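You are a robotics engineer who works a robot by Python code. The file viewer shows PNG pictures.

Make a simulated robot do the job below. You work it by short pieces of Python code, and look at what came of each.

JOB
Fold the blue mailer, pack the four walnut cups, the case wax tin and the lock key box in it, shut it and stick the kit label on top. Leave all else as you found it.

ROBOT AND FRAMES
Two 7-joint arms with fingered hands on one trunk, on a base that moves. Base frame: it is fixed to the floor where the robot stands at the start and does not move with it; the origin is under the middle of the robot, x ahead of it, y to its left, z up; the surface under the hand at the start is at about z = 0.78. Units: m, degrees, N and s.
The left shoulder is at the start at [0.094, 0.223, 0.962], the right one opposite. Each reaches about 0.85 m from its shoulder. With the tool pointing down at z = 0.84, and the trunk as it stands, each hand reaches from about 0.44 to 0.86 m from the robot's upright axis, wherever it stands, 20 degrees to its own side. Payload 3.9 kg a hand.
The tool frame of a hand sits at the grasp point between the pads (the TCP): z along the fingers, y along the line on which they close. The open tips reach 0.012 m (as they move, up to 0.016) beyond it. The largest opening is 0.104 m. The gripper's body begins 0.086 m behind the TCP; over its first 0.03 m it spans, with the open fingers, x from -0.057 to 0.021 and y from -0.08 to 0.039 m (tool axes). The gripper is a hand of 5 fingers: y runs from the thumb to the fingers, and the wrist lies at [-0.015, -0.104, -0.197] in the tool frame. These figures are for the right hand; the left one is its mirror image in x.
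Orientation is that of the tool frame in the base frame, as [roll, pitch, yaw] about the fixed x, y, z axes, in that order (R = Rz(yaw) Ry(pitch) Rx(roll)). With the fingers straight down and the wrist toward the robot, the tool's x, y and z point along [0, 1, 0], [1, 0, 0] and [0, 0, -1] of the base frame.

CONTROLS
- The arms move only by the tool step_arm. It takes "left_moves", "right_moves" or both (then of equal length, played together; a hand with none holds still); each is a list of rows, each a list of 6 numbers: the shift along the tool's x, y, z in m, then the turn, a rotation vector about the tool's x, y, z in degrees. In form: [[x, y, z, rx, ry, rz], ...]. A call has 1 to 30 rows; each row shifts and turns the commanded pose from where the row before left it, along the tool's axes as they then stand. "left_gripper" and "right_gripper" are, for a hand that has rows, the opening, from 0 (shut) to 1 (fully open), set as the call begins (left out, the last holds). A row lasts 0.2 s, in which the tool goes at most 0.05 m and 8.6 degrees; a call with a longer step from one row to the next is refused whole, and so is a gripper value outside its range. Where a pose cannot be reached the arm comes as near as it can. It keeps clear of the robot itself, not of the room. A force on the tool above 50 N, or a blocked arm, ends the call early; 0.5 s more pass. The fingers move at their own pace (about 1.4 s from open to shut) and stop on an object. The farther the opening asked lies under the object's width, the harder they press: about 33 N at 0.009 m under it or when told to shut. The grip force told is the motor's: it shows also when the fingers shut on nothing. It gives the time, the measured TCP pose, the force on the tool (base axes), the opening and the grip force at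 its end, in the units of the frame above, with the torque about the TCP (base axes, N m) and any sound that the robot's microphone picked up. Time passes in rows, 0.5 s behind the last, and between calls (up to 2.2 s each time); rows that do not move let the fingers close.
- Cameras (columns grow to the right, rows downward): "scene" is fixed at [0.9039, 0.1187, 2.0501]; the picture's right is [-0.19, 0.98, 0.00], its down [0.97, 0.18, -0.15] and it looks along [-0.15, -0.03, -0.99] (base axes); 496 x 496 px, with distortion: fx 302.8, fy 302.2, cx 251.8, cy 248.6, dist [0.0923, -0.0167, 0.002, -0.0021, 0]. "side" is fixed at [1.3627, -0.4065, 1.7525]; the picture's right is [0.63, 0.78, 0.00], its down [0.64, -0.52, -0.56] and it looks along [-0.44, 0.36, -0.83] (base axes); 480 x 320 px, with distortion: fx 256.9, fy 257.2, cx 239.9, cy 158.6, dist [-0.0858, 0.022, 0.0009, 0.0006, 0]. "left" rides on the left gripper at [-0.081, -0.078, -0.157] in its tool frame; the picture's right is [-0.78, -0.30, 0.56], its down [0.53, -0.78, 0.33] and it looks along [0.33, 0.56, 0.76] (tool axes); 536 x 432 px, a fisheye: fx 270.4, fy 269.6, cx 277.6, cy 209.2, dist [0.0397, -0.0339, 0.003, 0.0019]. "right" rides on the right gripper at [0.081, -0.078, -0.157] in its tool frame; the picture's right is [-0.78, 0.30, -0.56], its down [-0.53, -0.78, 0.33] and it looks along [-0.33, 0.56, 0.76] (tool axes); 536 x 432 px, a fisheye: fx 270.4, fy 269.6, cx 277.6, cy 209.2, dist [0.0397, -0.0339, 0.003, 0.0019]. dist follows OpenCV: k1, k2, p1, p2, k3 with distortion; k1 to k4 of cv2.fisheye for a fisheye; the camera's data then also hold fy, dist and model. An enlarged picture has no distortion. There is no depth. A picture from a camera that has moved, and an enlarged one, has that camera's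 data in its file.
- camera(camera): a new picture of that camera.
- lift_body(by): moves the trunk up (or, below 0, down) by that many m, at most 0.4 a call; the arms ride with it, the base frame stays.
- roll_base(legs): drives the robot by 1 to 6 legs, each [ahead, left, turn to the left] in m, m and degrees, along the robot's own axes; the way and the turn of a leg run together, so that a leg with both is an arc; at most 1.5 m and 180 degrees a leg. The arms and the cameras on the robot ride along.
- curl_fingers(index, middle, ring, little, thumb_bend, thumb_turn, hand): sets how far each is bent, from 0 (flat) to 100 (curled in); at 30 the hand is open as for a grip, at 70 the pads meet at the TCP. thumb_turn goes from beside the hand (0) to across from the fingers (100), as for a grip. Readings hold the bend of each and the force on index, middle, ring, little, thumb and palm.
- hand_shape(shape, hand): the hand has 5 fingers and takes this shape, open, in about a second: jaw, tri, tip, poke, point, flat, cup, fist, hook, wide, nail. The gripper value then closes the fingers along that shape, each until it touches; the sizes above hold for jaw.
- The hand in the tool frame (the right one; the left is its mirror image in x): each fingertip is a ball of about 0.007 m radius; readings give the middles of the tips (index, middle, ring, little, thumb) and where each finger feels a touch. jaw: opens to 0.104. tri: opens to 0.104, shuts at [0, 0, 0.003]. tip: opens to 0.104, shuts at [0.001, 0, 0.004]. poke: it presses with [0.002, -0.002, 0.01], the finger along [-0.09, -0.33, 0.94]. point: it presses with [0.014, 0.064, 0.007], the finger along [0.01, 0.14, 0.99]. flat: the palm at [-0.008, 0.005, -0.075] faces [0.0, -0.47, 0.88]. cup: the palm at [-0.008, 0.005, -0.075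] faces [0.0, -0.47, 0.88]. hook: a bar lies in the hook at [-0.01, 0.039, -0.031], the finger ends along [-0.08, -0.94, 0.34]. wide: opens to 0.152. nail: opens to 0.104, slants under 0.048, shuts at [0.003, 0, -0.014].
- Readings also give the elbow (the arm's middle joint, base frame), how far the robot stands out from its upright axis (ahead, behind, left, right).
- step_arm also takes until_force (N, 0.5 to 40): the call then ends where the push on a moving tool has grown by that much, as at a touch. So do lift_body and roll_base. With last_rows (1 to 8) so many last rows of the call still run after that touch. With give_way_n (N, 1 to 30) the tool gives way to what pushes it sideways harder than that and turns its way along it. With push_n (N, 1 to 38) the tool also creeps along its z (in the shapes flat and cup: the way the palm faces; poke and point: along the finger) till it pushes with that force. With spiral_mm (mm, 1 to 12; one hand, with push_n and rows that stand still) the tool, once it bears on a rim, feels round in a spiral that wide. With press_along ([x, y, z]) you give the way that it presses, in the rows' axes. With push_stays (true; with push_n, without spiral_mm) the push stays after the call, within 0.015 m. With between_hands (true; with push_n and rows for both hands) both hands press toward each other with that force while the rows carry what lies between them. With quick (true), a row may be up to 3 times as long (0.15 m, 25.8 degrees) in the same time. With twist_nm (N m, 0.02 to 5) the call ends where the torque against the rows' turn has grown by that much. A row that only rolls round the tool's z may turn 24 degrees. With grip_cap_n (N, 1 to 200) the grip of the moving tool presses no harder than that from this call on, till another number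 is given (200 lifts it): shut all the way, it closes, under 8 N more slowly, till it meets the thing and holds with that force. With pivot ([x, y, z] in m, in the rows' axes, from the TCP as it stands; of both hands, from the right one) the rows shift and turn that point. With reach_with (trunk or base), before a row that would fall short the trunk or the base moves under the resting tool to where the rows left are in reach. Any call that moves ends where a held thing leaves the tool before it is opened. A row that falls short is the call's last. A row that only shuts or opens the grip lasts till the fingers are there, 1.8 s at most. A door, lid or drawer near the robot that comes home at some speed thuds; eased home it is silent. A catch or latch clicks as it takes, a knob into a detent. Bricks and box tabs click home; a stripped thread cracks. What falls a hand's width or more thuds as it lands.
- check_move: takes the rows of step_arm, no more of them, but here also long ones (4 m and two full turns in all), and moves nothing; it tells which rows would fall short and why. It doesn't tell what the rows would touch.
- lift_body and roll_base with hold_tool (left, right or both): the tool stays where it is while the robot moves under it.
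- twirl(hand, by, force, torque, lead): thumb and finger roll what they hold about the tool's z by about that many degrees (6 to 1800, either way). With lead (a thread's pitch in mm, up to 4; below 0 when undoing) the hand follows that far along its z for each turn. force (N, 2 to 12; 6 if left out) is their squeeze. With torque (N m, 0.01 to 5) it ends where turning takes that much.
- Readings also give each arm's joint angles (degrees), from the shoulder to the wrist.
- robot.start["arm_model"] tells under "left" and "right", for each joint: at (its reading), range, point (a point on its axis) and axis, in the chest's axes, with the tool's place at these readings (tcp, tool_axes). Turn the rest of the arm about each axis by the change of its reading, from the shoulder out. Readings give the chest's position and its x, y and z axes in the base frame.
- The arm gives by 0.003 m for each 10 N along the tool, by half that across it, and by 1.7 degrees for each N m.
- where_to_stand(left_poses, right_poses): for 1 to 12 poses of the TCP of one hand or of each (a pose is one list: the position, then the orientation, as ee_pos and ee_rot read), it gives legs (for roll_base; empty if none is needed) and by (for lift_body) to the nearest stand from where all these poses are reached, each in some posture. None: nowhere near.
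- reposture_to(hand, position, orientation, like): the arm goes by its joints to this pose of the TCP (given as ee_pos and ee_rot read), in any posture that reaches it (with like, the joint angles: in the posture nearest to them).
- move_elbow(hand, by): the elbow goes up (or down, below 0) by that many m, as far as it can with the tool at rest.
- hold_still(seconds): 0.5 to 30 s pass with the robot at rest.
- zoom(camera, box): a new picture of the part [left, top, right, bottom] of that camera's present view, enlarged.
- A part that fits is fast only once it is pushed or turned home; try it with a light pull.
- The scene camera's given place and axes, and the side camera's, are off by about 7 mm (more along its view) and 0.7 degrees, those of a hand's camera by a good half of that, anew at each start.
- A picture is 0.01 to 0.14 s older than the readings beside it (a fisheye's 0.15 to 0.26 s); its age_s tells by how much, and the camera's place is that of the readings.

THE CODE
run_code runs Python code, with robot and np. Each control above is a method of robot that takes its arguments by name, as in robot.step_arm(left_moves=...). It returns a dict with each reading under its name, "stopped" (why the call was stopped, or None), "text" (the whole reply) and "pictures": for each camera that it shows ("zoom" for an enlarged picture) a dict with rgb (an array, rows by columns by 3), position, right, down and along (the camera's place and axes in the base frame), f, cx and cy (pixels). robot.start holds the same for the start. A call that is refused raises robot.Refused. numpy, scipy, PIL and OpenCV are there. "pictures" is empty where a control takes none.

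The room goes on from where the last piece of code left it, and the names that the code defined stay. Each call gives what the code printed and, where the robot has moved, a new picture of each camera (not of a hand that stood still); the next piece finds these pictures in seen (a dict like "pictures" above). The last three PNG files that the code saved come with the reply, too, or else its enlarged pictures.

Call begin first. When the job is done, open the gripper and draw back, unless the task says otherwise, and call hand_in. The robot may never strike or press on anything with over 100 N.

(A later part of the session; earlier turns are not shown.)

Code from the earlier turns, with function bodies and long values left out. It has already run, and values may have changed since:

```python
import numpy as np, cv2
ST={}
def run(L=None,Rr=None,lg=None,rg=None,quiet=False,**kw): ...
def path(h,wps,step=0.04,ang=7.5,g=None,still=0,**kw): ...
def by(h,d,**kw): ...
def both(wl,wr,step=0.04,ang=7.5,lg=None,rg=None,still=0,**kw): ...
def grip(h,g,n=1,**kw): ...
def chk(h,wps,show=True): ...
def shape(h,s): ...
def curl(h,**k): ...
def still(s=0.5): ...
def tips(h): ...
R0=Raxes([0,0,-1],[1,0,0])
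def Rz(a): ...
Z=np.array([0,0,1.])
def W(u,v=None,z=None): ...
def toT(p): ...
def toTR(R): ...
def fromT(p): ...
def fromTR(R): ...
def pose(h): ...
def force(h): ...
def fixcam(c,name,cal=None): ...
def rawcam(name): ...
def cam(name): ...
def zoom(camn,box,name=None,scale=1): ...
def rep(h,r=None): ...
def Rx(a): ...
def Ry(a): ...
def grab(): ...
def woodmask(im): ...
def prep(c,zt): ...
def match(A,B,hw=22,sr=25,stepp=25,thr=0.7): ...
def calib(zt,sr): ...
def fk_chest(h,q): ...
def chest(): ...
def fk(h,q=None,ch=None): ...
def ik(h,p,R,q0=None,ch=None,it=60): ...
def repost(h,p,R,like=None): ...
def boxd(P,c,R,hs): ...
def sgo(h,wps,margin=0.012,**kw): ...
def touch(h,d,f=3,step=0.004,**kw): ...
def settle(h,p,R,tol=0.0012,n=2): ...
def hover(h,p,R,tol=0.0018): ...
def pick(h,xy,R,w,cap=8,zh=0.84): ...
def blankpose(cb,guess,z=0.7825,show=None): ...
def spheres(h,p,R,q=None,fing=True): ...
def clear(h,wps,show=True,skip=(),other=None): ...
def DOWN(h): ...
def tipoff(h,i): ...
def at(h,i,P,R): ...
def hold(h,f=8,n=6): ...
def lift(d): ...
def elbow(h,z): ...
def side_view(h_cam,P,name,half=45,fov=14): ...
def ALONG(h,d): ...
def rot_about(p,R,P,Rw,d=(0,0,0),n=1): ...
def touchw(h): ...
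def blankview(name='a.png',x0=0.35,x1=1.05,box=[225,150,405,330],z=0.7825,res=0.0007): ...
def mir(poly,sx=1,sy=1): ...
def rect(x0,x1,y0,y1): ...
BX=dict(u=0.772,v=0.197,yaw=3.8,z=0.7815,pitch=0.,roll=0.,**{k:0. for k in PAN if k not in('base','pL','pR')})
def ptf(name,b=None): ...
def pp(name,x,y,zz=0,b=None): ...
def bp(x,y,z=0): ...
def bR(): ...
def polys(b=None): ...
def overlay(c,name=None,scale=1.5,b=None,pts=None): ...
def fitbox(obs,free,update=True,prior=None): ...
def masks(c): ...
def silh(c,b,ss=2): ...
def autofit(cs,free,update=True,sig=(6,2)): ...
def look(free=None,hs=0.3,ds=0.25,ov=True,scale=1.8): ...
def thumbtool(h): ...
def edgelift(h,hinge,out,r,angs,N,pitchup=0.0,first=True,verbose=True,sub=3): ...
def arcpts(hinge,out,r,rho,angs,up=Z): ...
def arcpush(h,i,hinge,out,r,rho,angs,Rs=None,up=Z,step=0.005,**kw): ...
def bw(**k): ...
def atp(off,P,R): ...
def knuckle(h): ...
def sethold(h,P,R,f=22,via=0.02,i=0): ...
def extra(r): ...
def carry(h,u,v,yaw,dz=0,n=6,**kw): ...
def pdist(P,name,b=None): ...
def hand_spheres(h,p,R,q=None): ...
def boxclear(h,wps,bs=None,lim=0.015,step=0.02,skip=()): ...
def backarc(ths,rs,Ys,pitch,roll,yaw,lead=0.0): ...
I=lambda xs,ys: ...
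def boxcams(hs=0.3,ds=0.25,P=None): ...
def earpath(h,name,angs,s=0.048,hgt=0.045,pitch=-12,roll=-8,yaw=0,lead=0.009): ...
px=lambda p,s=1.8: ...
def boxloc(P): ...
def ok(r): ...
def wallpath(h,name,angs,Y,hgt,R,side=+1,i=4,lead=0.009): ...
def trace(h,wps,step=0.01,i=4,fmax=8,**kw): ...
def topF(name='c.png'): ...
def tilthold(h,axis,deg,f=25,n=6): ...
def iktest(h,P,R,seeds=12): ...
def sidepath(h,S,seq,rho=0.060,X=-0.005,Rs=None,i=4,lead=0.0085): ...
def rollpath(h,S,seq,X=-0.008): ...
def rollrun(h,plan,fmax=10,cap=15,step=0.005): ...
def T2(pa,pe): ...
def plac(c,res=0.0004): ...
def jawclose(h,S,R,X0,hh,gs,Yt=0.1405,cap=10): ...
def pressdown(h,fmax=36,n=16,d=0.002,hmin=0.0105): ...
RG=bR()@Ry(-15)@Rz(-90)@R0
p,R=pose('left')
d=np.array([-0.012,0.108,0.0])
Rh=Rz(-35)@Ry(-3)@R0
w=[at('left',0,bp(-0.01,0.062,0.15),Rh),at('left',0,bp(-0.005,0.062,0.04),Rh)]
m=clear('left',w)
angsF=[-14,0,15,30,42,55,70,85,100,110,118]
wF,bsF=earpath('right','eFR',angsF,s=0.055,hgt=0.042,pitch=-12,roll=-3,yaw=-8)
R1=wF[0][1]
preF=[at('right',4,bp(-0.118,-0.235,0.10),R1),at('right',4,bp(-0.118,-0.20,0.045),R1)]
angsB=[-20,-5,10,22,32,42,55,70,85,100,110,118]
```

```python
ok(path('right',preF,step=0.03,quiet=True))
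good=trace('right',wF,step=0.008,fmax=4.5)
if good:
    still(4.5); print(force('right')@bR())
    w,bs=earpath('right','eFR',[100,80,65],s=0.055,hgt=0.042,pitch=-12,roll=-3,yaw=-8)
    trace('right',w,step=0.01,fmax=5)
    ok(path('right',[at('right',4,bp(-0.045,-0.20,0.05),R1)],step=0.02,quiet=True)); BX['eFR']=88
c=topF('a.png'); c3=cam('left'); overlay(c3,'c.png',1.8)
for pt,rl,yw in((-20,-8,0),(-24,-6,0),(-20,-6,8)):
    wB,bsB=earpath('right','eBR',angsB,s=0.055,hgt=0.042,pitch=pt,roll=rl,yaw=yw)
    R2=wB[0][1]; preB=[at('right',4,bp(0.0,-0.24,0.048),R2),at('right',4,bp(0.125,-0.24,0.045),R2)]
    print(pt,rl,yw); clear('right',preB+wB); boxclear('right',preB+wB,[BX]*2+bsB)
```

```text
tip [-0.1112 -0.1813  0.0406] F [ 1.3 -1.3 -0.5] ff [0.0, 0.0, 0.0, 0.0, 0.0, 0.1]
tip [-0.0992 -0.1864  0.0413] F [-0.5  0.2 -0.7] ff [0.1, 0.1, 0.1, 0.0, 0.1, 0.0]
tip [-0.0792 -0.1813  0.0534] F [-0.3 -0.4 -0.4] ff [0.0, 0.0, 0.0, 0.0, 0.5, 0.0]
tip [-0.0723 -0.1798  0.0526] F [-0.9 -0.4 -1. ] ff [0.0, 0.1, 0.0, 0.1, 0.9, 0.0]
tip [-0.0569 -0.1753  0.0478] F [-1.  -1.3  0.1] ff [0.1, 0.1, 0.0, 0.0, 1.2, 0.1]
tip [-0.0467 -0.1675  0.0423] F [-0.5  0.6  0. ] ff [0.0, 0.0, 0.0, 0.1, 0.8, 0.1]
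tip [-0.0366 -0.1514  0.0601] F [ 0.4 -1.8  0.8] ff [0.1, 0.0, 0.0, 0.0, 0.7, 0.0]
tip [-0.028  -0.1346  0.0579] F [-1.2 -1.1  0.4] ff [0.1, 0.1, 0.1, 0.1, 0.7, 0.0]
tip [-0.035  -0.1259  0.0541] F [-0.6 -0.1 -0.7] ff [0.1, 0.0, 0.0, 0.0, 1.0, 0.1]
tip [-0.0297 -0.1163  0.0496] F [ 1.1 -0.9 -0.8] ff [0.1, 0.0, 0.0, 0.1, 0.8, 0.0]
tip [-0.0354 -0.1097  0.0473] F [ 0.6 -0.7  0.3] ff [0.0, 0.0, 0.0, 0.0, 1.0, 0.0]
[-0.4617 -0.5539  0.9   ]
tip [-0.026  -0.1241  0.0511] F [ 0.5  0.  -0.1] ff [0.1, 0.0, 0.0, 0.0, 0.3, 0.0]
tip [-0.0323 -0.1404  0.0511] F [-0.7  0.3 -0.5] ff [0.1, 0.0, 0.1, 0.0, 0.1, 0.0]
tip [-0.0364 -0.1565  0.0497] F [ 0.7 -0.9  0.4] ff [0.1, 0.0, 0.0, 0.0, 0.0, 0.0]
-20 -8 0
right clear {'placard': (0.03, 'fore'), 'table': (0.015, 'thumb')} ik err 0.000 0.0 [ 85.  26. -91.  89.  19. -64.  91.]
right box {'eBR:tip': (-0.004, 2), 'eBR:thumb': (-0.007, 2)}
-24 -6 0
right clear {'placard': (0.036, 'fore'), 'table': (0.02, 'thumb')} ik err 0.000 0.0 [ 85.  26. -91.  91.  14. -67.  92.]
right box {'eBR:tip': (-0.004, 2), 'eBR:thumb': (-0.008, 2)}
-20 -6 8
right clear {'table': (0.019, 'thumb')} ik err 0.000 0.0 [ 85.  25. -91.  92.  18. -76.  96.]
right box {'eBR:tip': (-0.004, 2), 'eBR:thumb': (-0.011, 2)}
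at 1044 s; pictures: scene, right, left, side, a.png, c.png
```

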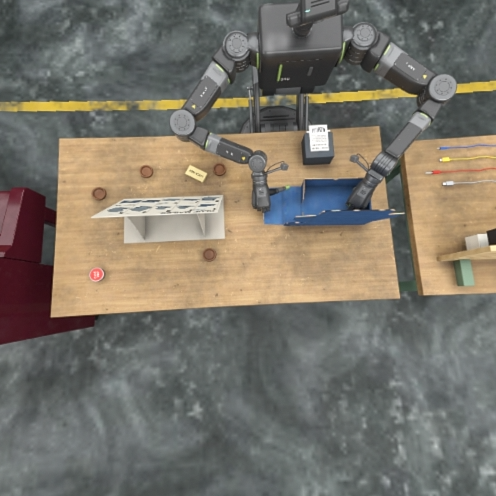

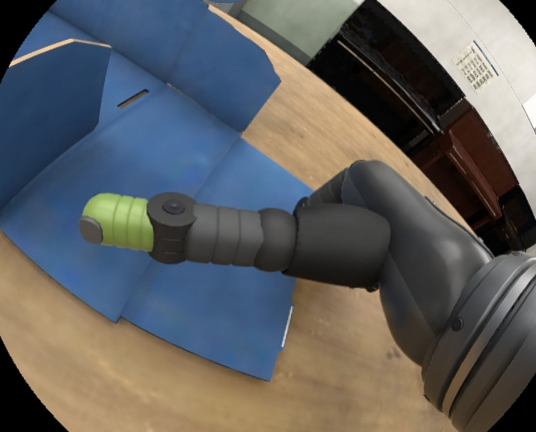

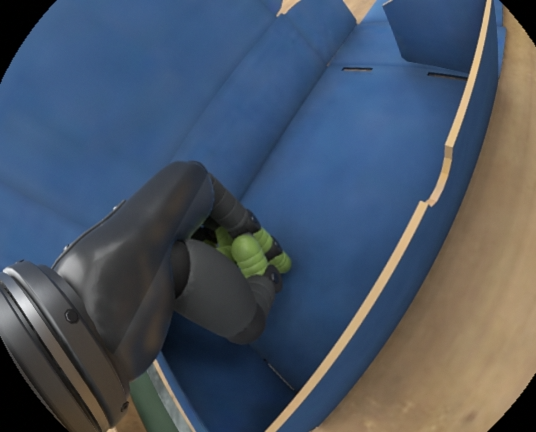

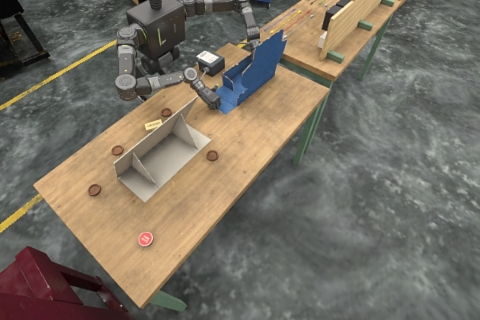

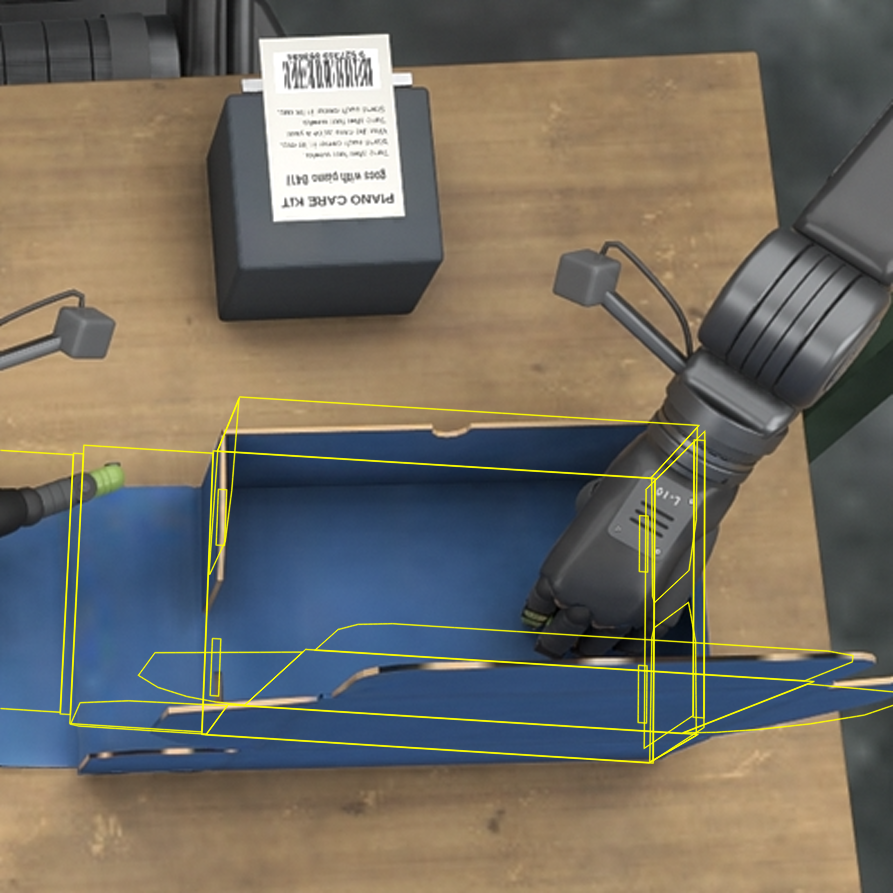

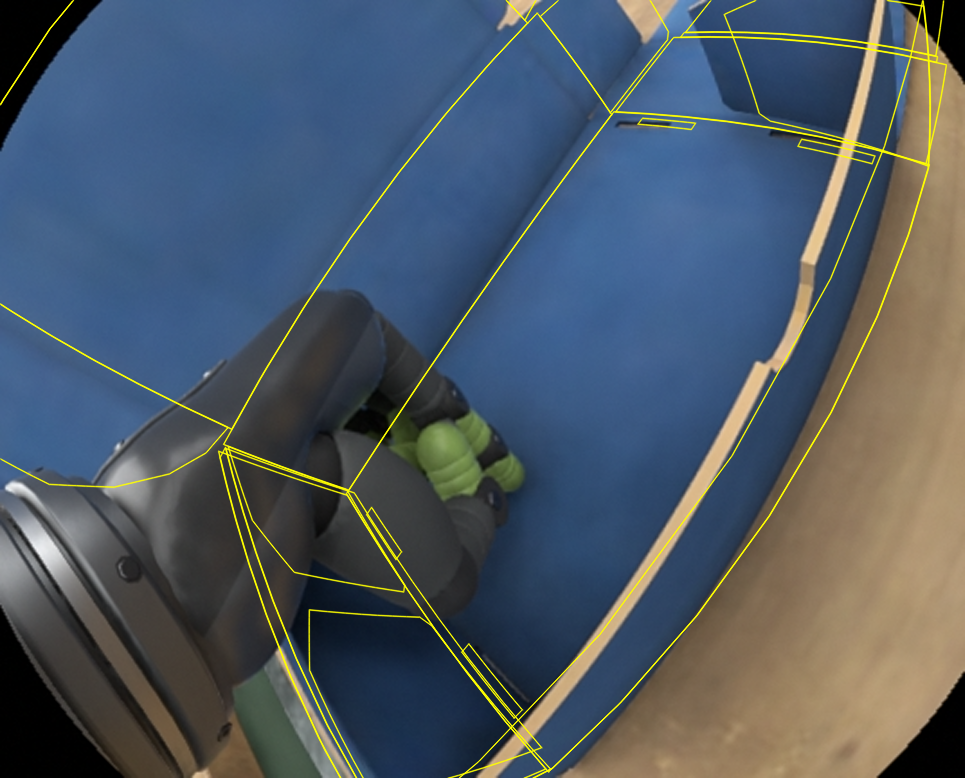

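```python
BX.update(yaw=-3,u=0.538,v=0.283)
cs=look(['u','v','yaw','B','lid']); c3=cam('left'); overlay(c3,'c.png',1.8); rep('left'); rep('right'); print(tipoff('right',4),ST['right_bend'])
```

```text
{'u': 0.5335, 'v': 0.2824, 'yaw': -3.1, 'B': 89.3, 'lid': -5.6}
L p=[0.5398 0.3408 0.7937] z=[ 0.08 -0.05 -1.  ] y=[ 0.81 -0.57  0.1 ] F=[ 6.7 -3.2 23.4] w=0.0001 g=0.0 ff=[22.9, 0.1, 0.1, 0.0, 0.0, 0.0] q=[ 96  55 -94  98  77 -41  13]
R p=[ 0.5301 -0.0072  0.773 ] z=[ 0.21  0.06 -0.98] y=[0.98 0.01 0.21] F=[0.8 0.1 0.7] w=0.0936 g=0.1 ff=[0.0, 0.0, 0.0, 0.1, 0.0, 0.1] q=[ 88  44 -92 111  30 -65  81]
[ 0.1007 -0.057  -0.0685] [100.0, 100.0, 100.0, 100.0, 0.0, 17.0]
at 1044 s; pictures: a.png, b.png, c.png
```

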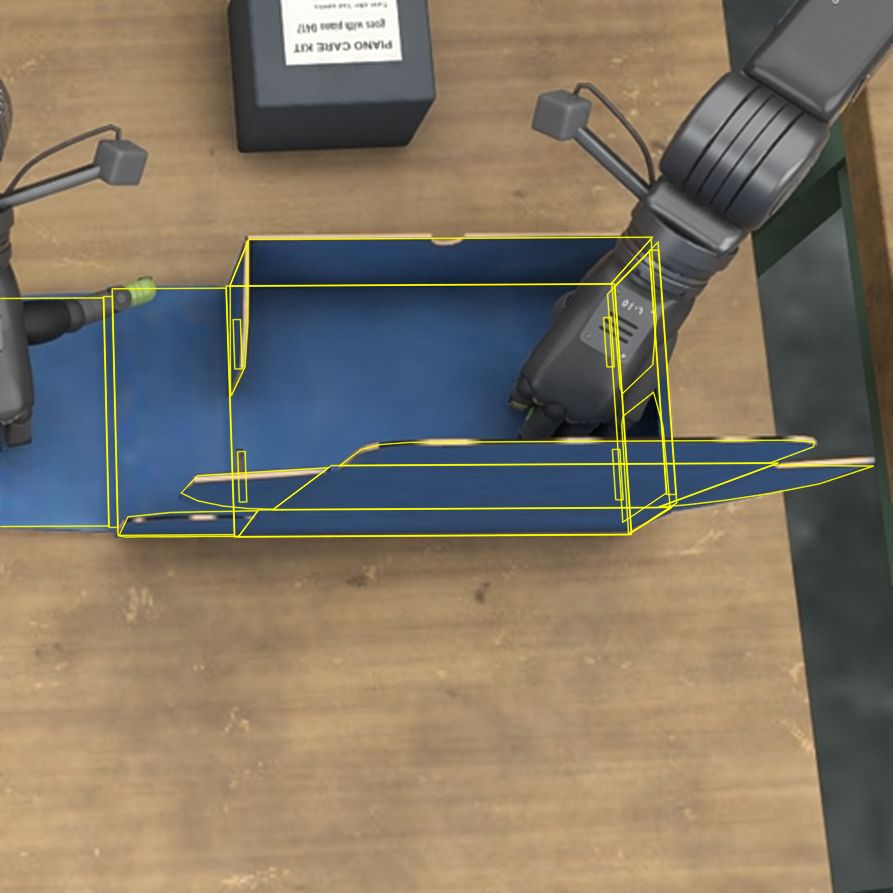

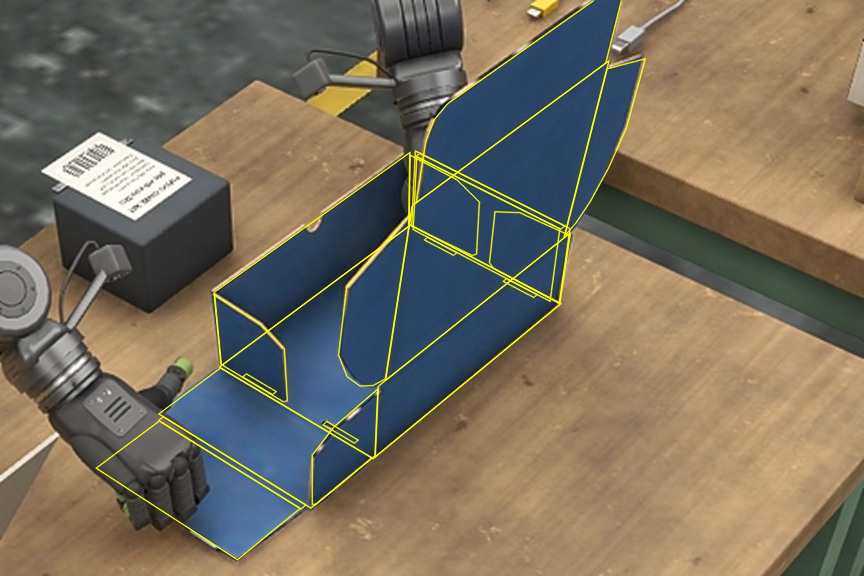

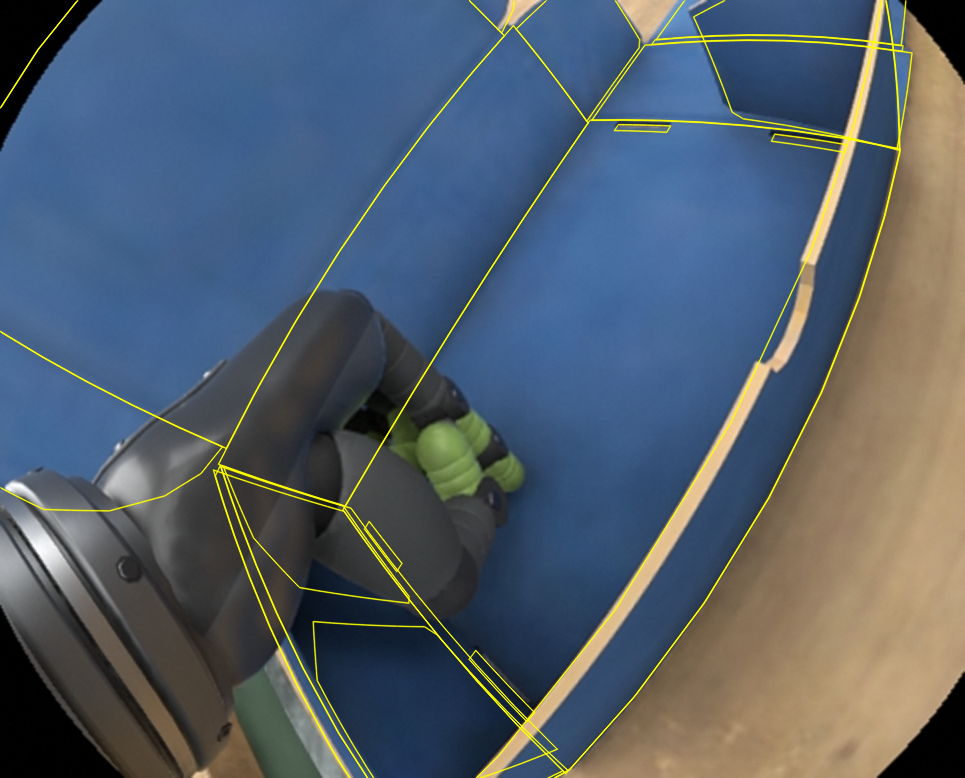

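```python
ok(by('right',[0,0,0.012],quiet=True))
curl('right',thumb_turn=24,thumb_bend=10)
for k in range(4): still(0.5); print(tipoff('right',4),ST['right_bend'][4:])
wB,bsB=earpath('right','eBR',angsB,s=0.055,hgt=0.044,pitch=-20,roll=-6,yaw=3)
R2=wB[0][1]; preB=[at('right',4,bp(0.0,-0.24,0.055),R2),at('right',4,bp(0.125,-0.24,0.046),R2)]
clear('right',preB+wB); boxclear('right',preB+wB,[BX]*2+bsB)
```

```text
[ 0.0963 -0.0574 -0.0572] [0.0, 27.0]
[ 0.0963 -0.0574 -0.0572] [0.0, 27.0]
[ 0.0963 -0.0574 -0.0572] [0.0, 27.0]
[ 0.0963 -0.0574 -0.0572] [0.0, 27.0]
right clear {'placard': (0.04, 'fore'), 'table': (0.032, 'thumb')} ik err 0.000 0.0 [ 87.  24. -91.  86.  22. -64.  87.]
right box {'eBR:tip': (-0.004, 2), 'eBR:thumb': (-0.009, 2)}
at 1049 s; pictures: scene, right, left, side
```

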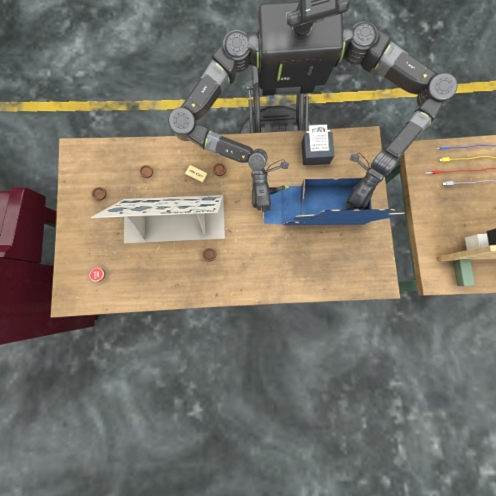

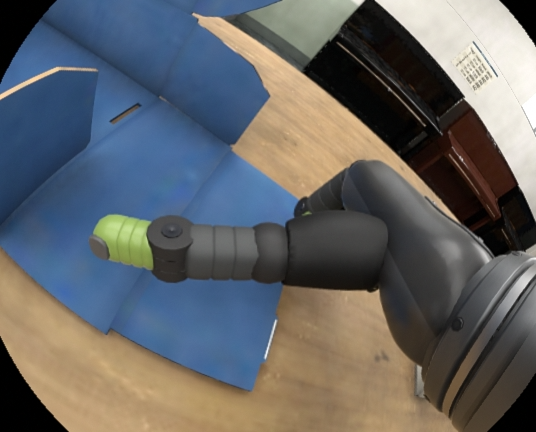

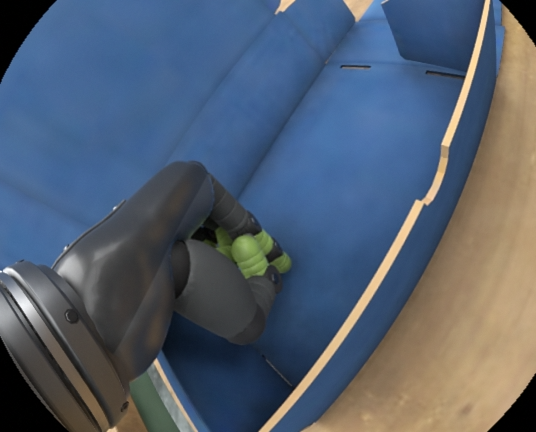

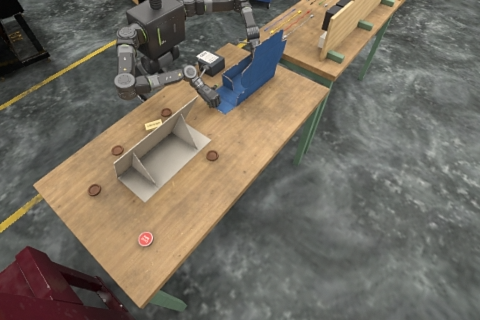

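```python
ok(path('right',preB[:1],step=0.02,quiet=True)); assert clear('right',preB[1:])>0.025
ok(path('right',[at('right',4,bp(0.07,-0.24,0.05),R2)],step=0.02,quiet=True)); assert clear('right',preB[1:])>0.025
ok(path('right',preB[1:],step=0.02,quiet=True)); print(tipoff('right',4))
good=trace('right',wB,step=0.008,fmax=4.5)
if good:
    still(5.0); print(force('right')@bR()); BX['eBR']=118
    c=topF('b.png')
    w,bs=earpath('right','eBR',[100,80,65],s=0.055,hgt=0.044,pitch=-20,roll=-6,yaw=3)
    trace('right',w,step=0.01,fmax=5)
    ok(path('right',[at('right',4,bp(0.03,-0.20,0.055),R2)],step=0.02,quiet=True)); BX['eBR']=88
cs=boxcams(); autofit(cs,['u','v','yaw','B','lid']); overlay(cs[0],'a.png',1.8); c3=cam('left'); overlay(c3,'c.png',1.8)
```

```text
right clear {'placard': (0.04, 'fore'), 'table': (0.035, 'thumb')} ik err 0.000 0.0 [ 89.  31. -91.  67.  33. -41.  71.]
right clear {'placard': (0.04, 'fore'), 'table': (0.035, 'thumb')} ik err 0.000 0.0 [ 89.  31. -91.  67.  33. -41.  71.]
[ 0.0963 -0.0574 -0.0572]
tip [ 0.1143 -0.179   0.0434] F [-0.3 -0.1 -0.6] ff [0.0, 0.0, 0.1, 0.1, 0.0, 0.0]
tip [ 0.1011 -0.1853  0.0434] F [ 0.1 -0.2 -0.1] ff [0.0, 0.0, 0.0, 0.0, 0.0, 0.1]
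tip [ 0.0928 -0.1851  0.0481] F [ 0.9  0.1 -0.2] ff [0.1, 0.1, 0.1, 0.0, 0.4, 0.0]
tip [ 0.084  -0.1876  0.0311] F [ 0.9 -0.7 -0.6] ff [0.1, 0.0, 0.1, 0.1, 1.0, 0.0]
tip [ 0.0746 -0.1794  0.0502] F [ 1.4 -0.7  0.9] ff [0.0, 0.0, 0.1, 0.0, 1.5, 0.0]
tip [ 0.0665 -0.1755  0.0464] F [ 1.7 -0.8  0.2] ff [0.1, 0.0, 0.0, 0.0, 1.5, 0.0]
tip [ 0.0565 -0.1684  0.0438] F [ 1.3 -1.1  0.4] ff [0.1, 0.1, 0.0, 0.1, 1.2, 0.1]
tip [ 0.0467 -0.157   0.0406] F [ 0.1 -1.2 -0.6] ff [0.0, 0.1, 0.1, 0.0, 1.1, 0.0]
tip [ 0.0424 -0.1412  0.0431] F [-0.2 -0.7 -0.6] ff [0.1, 0.0, 0.0, 0.0, 0.8, 0.0]
tip [ 0.0378 -0.1317  0.0443] F [-0.2 -0.3  0.5] ff [0.0, 0.0, 0.0, 0.0, 0.7, 0.1]
tip [ 0.0397 -0.1199  0.0431] F [ 0.7 -1.4  0.2] ff [0.1, 0.1, 0.0, 0.0, 1.1, 0.0]
tip [ 0.0439 -0.1098  0.0437] F [-0.7 -0.7  0.3] ff [0.0, 0.1, 0.0, 0.0, 1.0, 0.0]
[-0.114  -1.1988  0.5   ]
tip [ 0.033  -0.1306  0.045 ] F [-0.2  0.1  0.3] ff [0.0, 0.0, 0.0, 0.1, 0.1, 0.0]
tip [ 0.0374 -0.1486  0.0441] F [0.6 0.8 0.9] ff [0.0, 0.1, 0.1, 0.0, 0.0, 0.0]
tip [ 0.0443 -0.1617  0.0447] F [-0.6  0.3 -0.3] ff [0.0, 0.0, 0.0, 0.0, 0.0, 0.0]
{'u': 0.5323, 'v': 0.2825, 'yaw': -3.3, 'B': 89.0, 'lid': -5.3}
at 1073 s; pictures: scene, right, side, b.png, a.png, c.png
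```

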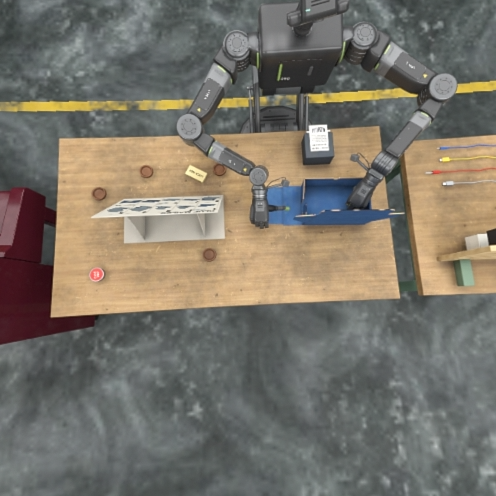

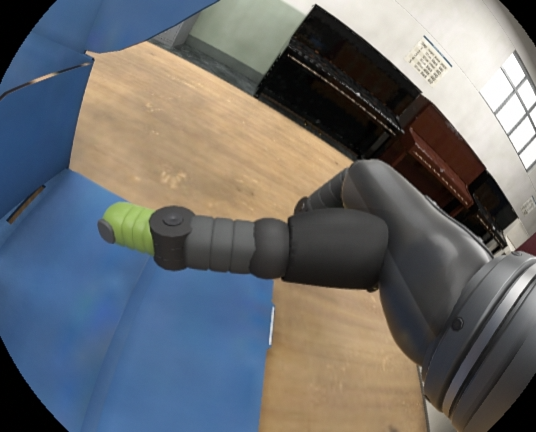

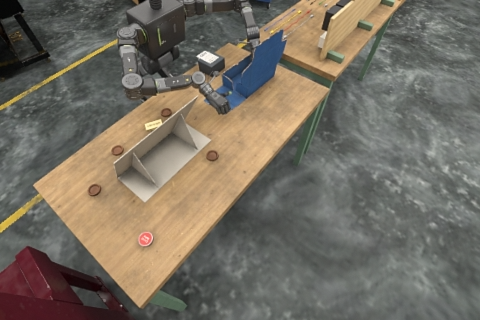

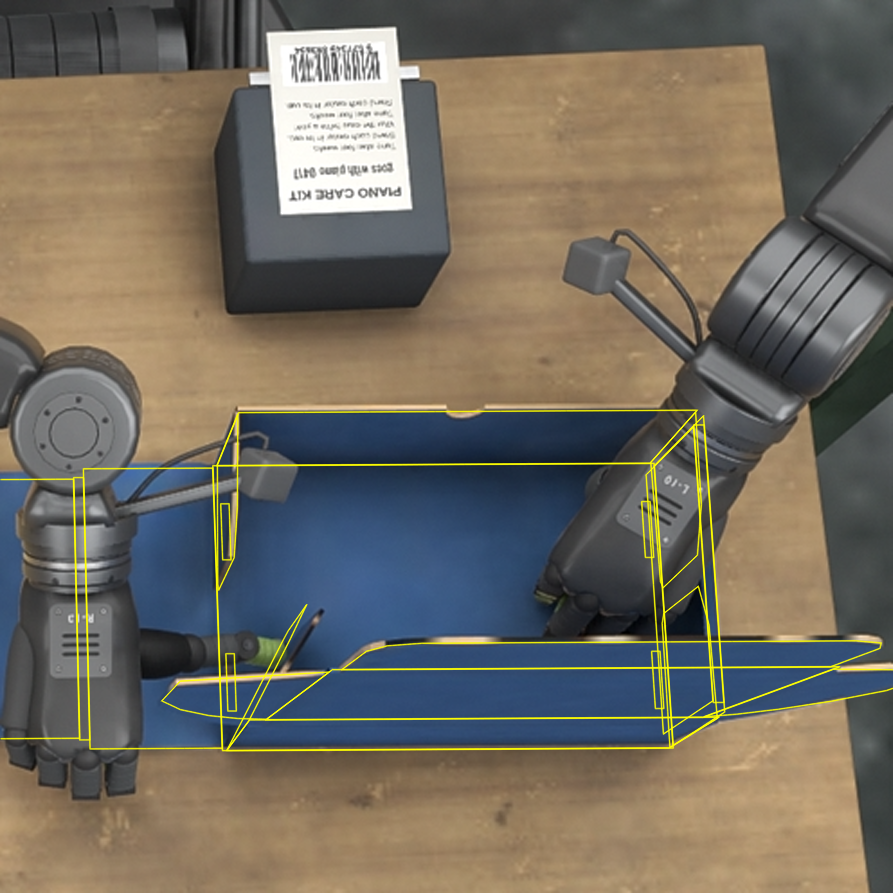

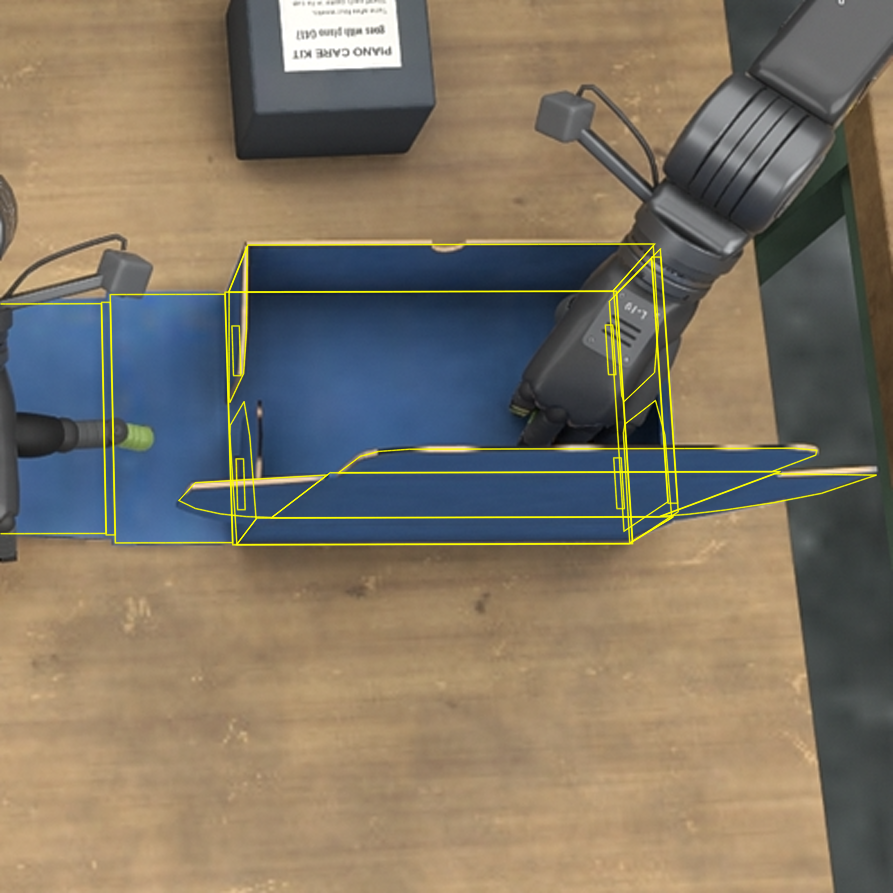

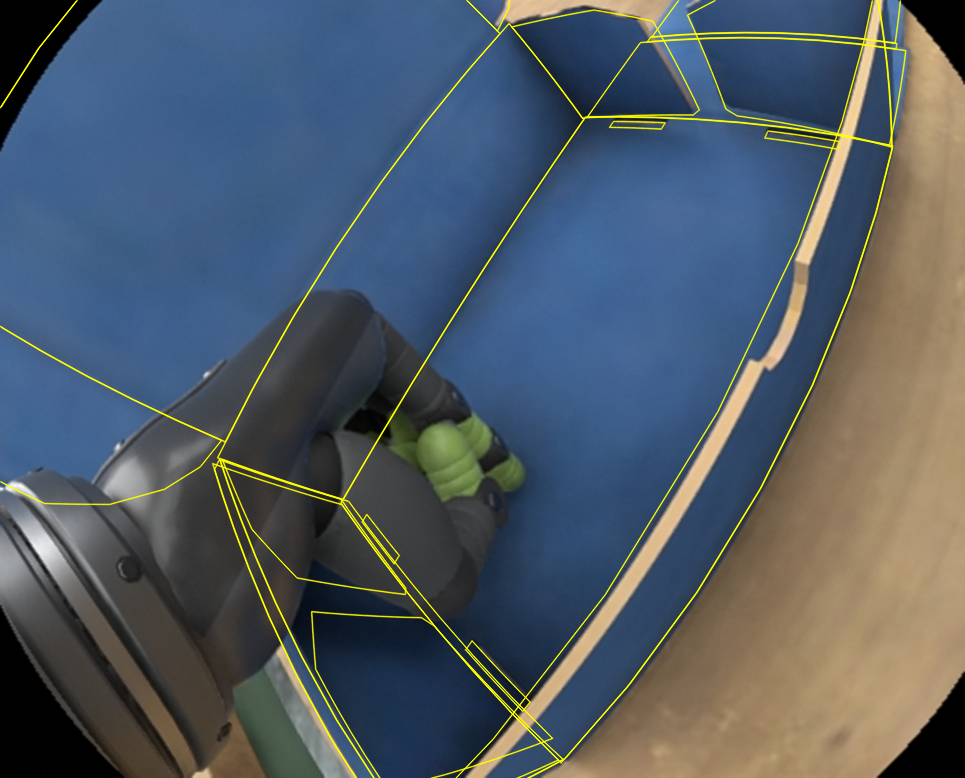

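```python
BX.update(eBR=95)
p,R=pose('right')
ok(sgo('right',[(p+bR()@[-0.07,-0.01,0.02],R),(p+bR()@[-0.11,-0.01,0.12],R)],quiet=True))
shape('right','tip'); grip('right',0.8,quiet=True,grip_cap_n=200); print(np.array(ST['right_fingertips']))
RR=bR()@Rz(84)@R0
w=[at('right',0,bp(0.0,-0.14,0.13),RR),at('right',0,bp(0.025,-0.105,0.10),RR),at('right',0,bp(0.025,-0.105,0.056),RR)]
m=clear('right',w); boxclear('right',w,BX); r=chk('right',w)
```

```text
right clear {'table': (0.045, 'thumb')} ik err 0.000 0.0 [ 99.  49. -84. 125.  37. -81.  85.]
[[-0.0005  0.0489  0.004 ]
 [-0.0093 -0.003  -0.0467]
 [-0.0253 -0.0062 -0.0563]
 [-0.037  -0.0075 -0.0625]
 [ 0.0003 -0.0491  0.0031]]
right clear {} ik err 0.000 0.0 [ 96.  21. -83.  68. 107. -63. -38.]
right box {'eBR:tip': (0.011, 2), 'eBR:f1': (0.009, 2), 'eBR:f2': (0.011, 2)}
every row is in reach
right fingertips at the last pose, as now bent (base frame): [[0.494, 0.297, 0.836], [0.507, 0.245, 0.887], [0.523, 0.243, 0.896], [0.535, 0.243, 0.902], [0.501, 0.199, 0.837]]
at 1077 s; pictures: scene, right, side
```

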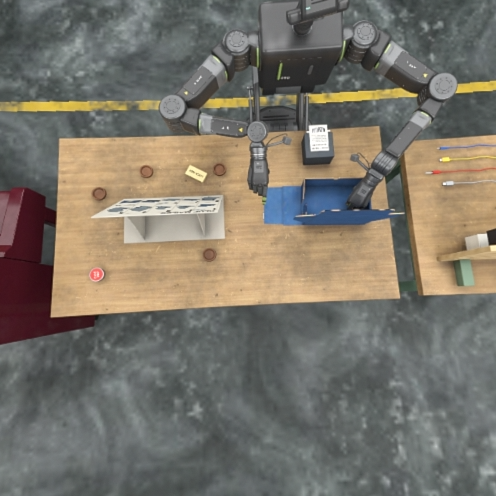

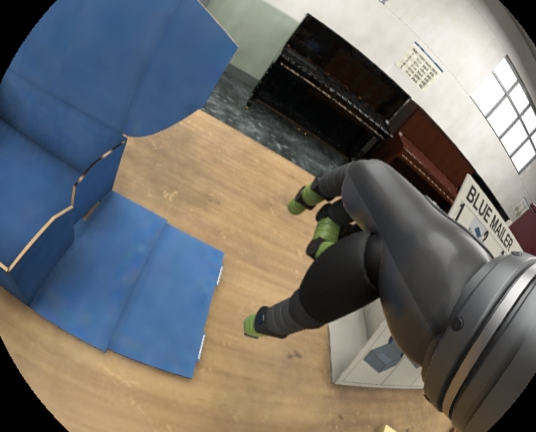

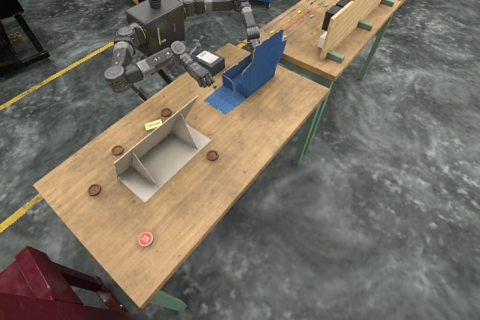

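```python
ok(path('right',w,step=0.025,quiet=True))
trace('right',[at('right',0,bp(0.025,y,0.056),RR) for y in(-0.118,-0.125,-0.131)],step=0.004,i=0,still=1)
still(1.0)
ok(path('right',[at('right',0,bp(0.025,-0.108,0.056),RR),at('right',0,bp(0.02,-0.11,0.10),RR),at('right',0,bp(0.0,-0.2,0.11),RR)],step=0.015,quiet=True))
BX.update(eBR=89)
thumbtool('right'); print(np.array(ST['right_fingertips']))
RL=bR()@Rz(90)@Ry(-6)@R0
w=[at('right',4,bp(-0.008,-0.315,0.09),RL),at('right',4,bp(-0.008,-0.312,0.03),RL)]
m=clear('right',w); boxclear('right',w,BX)
cs=boxcams(); autofit(cs,['u','v','yaw','B','lid']); overlay(cs[0],'a.png',1.8)
```

```text
tip [ 0.0266 -0.1147  0.0554] F [-0.4  0.5  0.6] ff [0.0, 0.1, 0.1, 0.1, 0.0, 0.0]
tip [ 0.0261 -0.1259  0.0558] F [ 0.3 -0.5  0.5] ff [0.0, 0.0, 0.1, 0.0, 0.0, 0.0]
tip [ 0.0217 -0.1316  0.0549] F [-0.  -0.8  0.7] ff [0.0, 0.0, 0.1, 0.1, 0.0, 0.0]
[[ 0.0043 -0.0161 -0.0381]
 [-0.0091 -0.0044 -0.0469]
 [-0.0253 -0.007  -0.0551]
 [-0.0356 -0.0079 -0.0626]
 [ 0.0013 -0.0305 -0.0133]]
right clear {'placard': (0.021, 'wrist')} ik err 0.000 0.0 [ 86.  41. -77.  79. 114. -65. -57.]
right box {}
{'u': 0.5326, 'v': 0.2822, 'yaw': -3.3, 'B': 89.3, 'lid': -5.6}
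at 1093 s; pictures: scene, right, side, a.png
```

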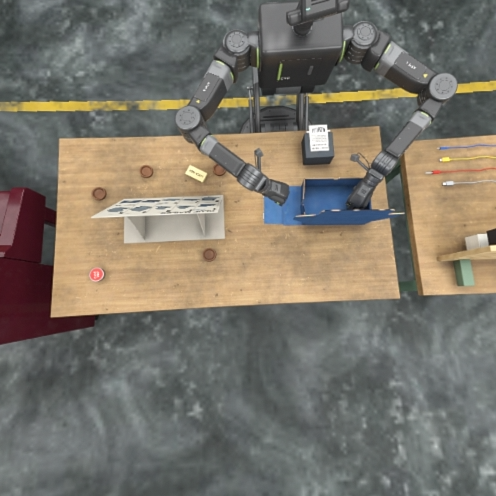

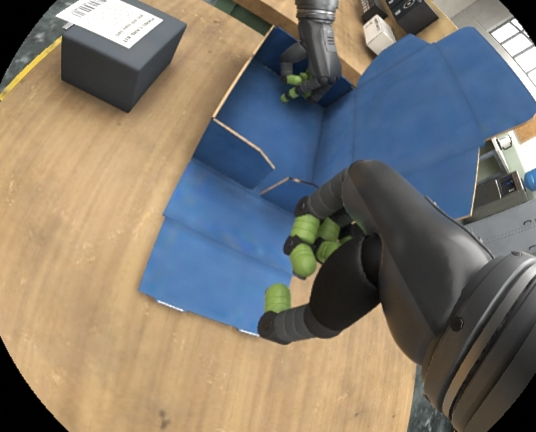

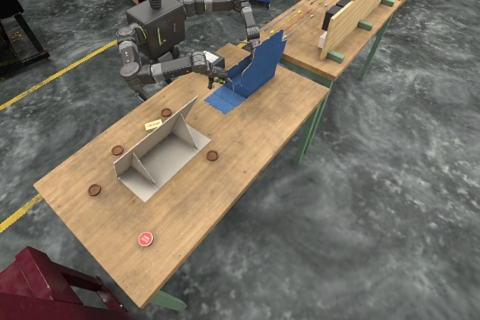

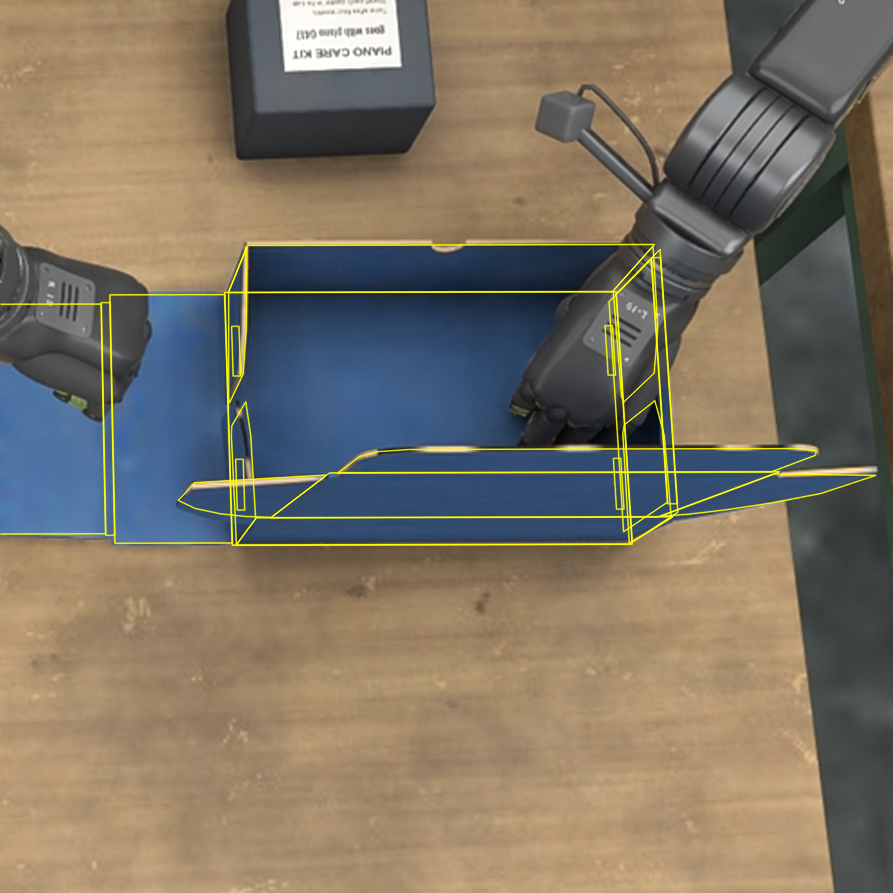

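```python
BX.update(eBR=86)
RL=bR()@Rz(73)@Ry(-6)@R0
w=[at('right',4,bp(-0.012,-0.312,0.08),RL),at('right',4,bp(-0.012,-0.308,0.02),RL)]
ok(sgo('right',w,margin=0.03,still=1,quiet=True))
c2=cam('right'); overlay(c2,'b.png',1.8)
r=touch('right',[0,0,-0.022],f=2,step=0.002,quiet=True); print(boxloc(tips('right')[4]))
by('right',[0,0,0.0008],still=2,quiet=True); print(boxloc(tips('right')[4]))
out=bR()@[0,-1,0]; hg=bp(0,-0.214,0)
g=edgelift('right',hg,out,0.079,[6,14,22,30,38,46,54,62],7.5)
if g: still(5); print(force('right')@bR())
BX.update(sR=2,iR=58)
c2=cam('right'); overlay(c2,'c.png',1.8); rep('left')
```

```text
right clear {'placard': (0.039, 'wrist')} ik err 0.000 0.0 [ 87.  45. -81.  88. 104. -52. -36.]
   STOPPED: stopped in row 10 (right hand): the force on the tool changed by as much as was asked; the commanded pose now lies on the row's line, as far along as the tool got
[-0.0134 -0.3077  0.0063]
[-0.0138 -0.3073  0.0066]
press [-0.8 -6.7  0.7] 6.9 [ 0.4995 -0.0124  0.7797]
ang 4.4 r 0.0829 Frad 6.5 Ftan 1.10 ff 7.4 [0.0053, -0.03, -0.0063]
ang 14.0 r 0.0826 Frad 7.1 Ftan 1.25 ff 7.5 [0.0062, -0.031, -0.0064]
ang 22.6 r 0.0824 Frad 7.2 Ftan 1.28 ff 7.2 [0.0067, -0.0299, -0.0067]
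ang 30.3 r 0.0825 Frad 7.1 Ftan 1.34 ff 7.2 [0.0055, -0.0305, -0.0058]
ang 38.8 r 0.0825 Frad 6.5 Ftan 2.17 ff 7.3 [0.0076, -0.03, -0.0059]
ang 45.7 r 0.0826 Frad 7.8 Ftan 1.00 ff 7.2 [0.006, -0.0295, -0.0067]
ang 55.7 r 0.0822 Frad 6.3 Ftan 2.12 ff 6.6 [0.0058, -0.0284, -0.0067]
ang 61.9 r 0.0809 Frad 6.5 Ftan 1.50 ff 6.8 [0.0037, -0.0272, -0.0065]
[-1.1405 -4.1653  5.7   ]
L p=[0.5323 0.3444 0.7918] z=[ 0.06 -0.04 -1.  ] y=[ 0.82 -0.57  0.08] F=[-3.2  1.1 24.8] w=0.0001 g=0.0 ff=[23.8, 0.1, 0.1, 0.0, 0.1, 0.1] q=[ 96  56 -94  98  78 -42  12]
at 1117 s; pictures: scene, right, side, b.png, c.png
```

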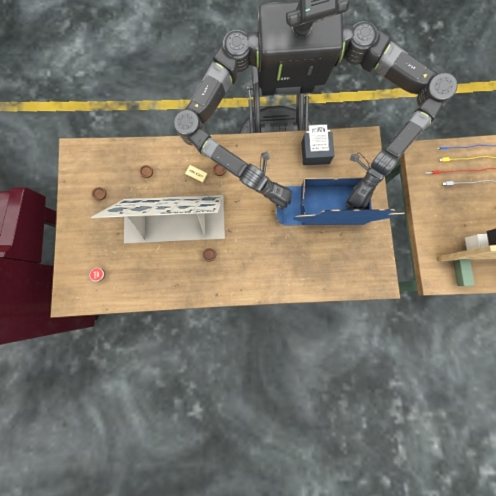

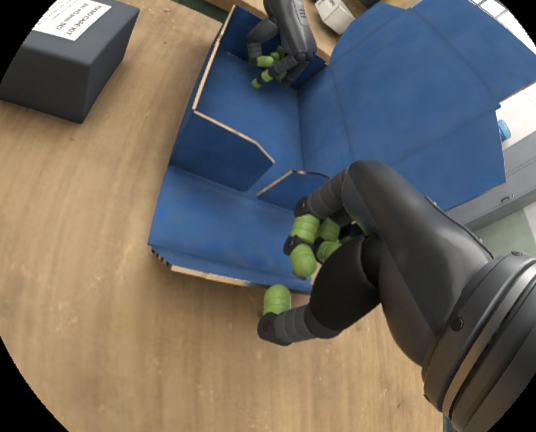

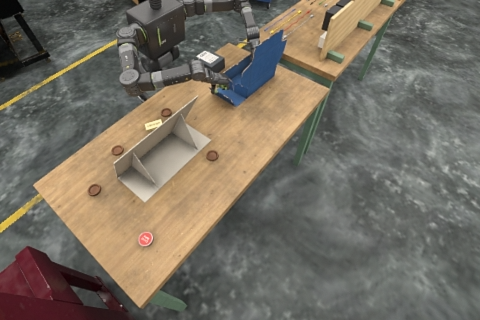

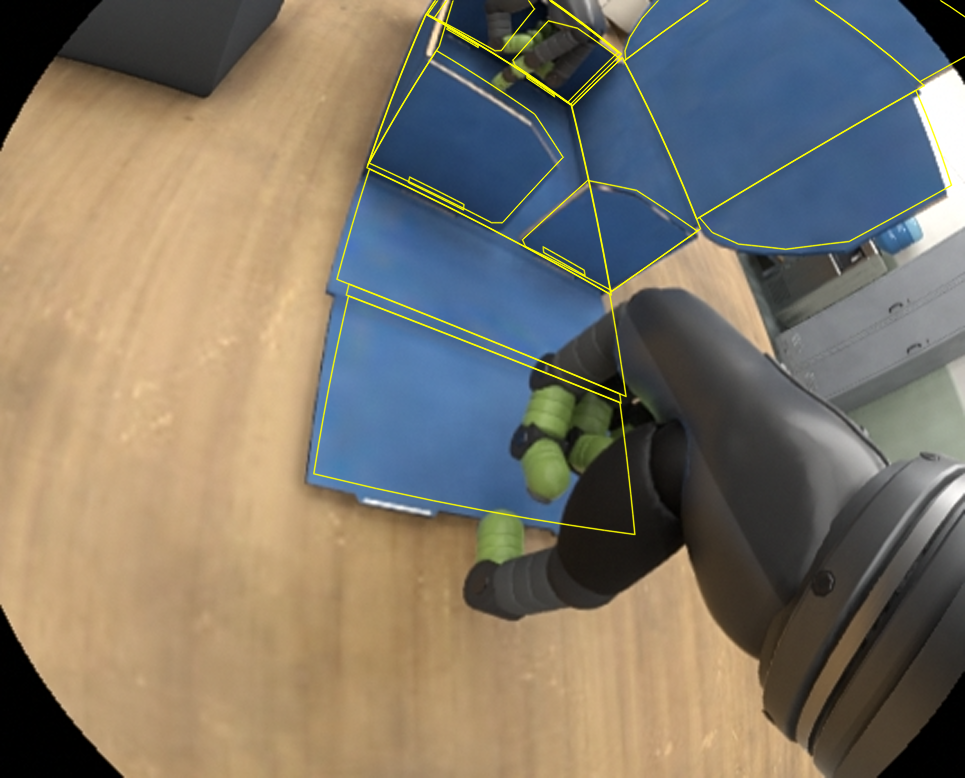

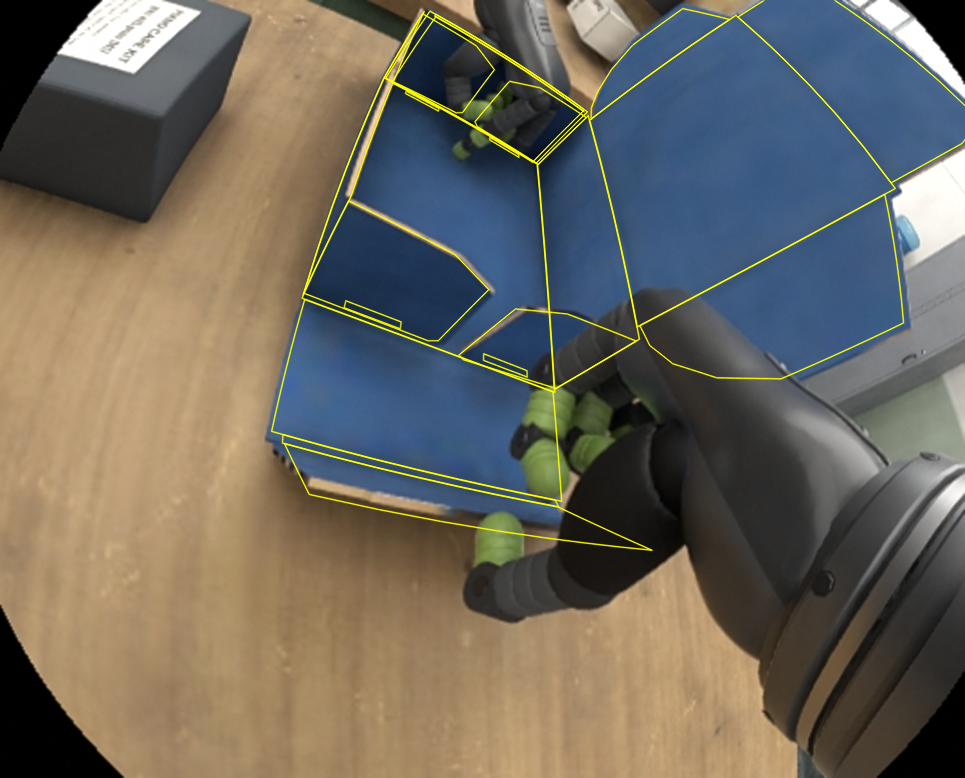

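```python
h='right'
p,R=pose(h); Pc=tips(h)[4]+R@np.array([0,0.005,0.008]); d=Pc-hg; a0=np.degrees(np.arctan2(d[2],d@out)); r0=np.hypot(d[2],d@out)
e_=lambda a: out*np.cos(np.radians(a))+Z*np.sin(np.radians(a))
w=[(p+r*e_(a)-r0*e_(a0),R) for a,r in((54,r0+0.0005),(46,r0+0.001),(38,r0+0.002),(32,r0+0.003),(30,r0+0.022))]
trace(h,w,step=0.004,fmax=14)
BX.update(sR=0,iR=33)
cs=boxcams(hs=0.33); autofit(cs,['u','v','yaw','iR']); overlay(cs[0],'a.png',1.8)
c2=cam('right'); overlay(c2,'c.png',1.8)
```

```text
tip [-0.0132 -0.2671  0.0729] F [-0.5 -4.4  5.2] ff [0.1, 0.1, 0.0, 0.0, 6.8, 0.1]
tip [-0.012  -0.2769  0.0653] F [ 0.1 -3.2  2.1] ff [0.0, 0.0, 0.0, 0.0, 4.5, 0.0]
tip [-0.0134 -0.2862  0.0569] F [ 0.8 -3.   2.4] ff [0.0, 0.0, 0.2, 0.1, 3.2, 0.0]
tip [-0.0135 -0.2897  0.0506] F [ 0.4 -2.7  2.1] ff [0.0, 0.0, 0.0, 0.1, 2.5, 0.1]
tip [-0.0141 -0.3076  0.0589] F [ 0.2 -0.2  0. ] ff [0.1, 0.0, 0.1, 0.0, 0.0, 0.1]
{'u': 0.5326, 'v': 0.2828, 'yaw': -3.3, 'iR': 32.7}
at 1122 s; pictures: scene, right, side, a.png, c.png
```

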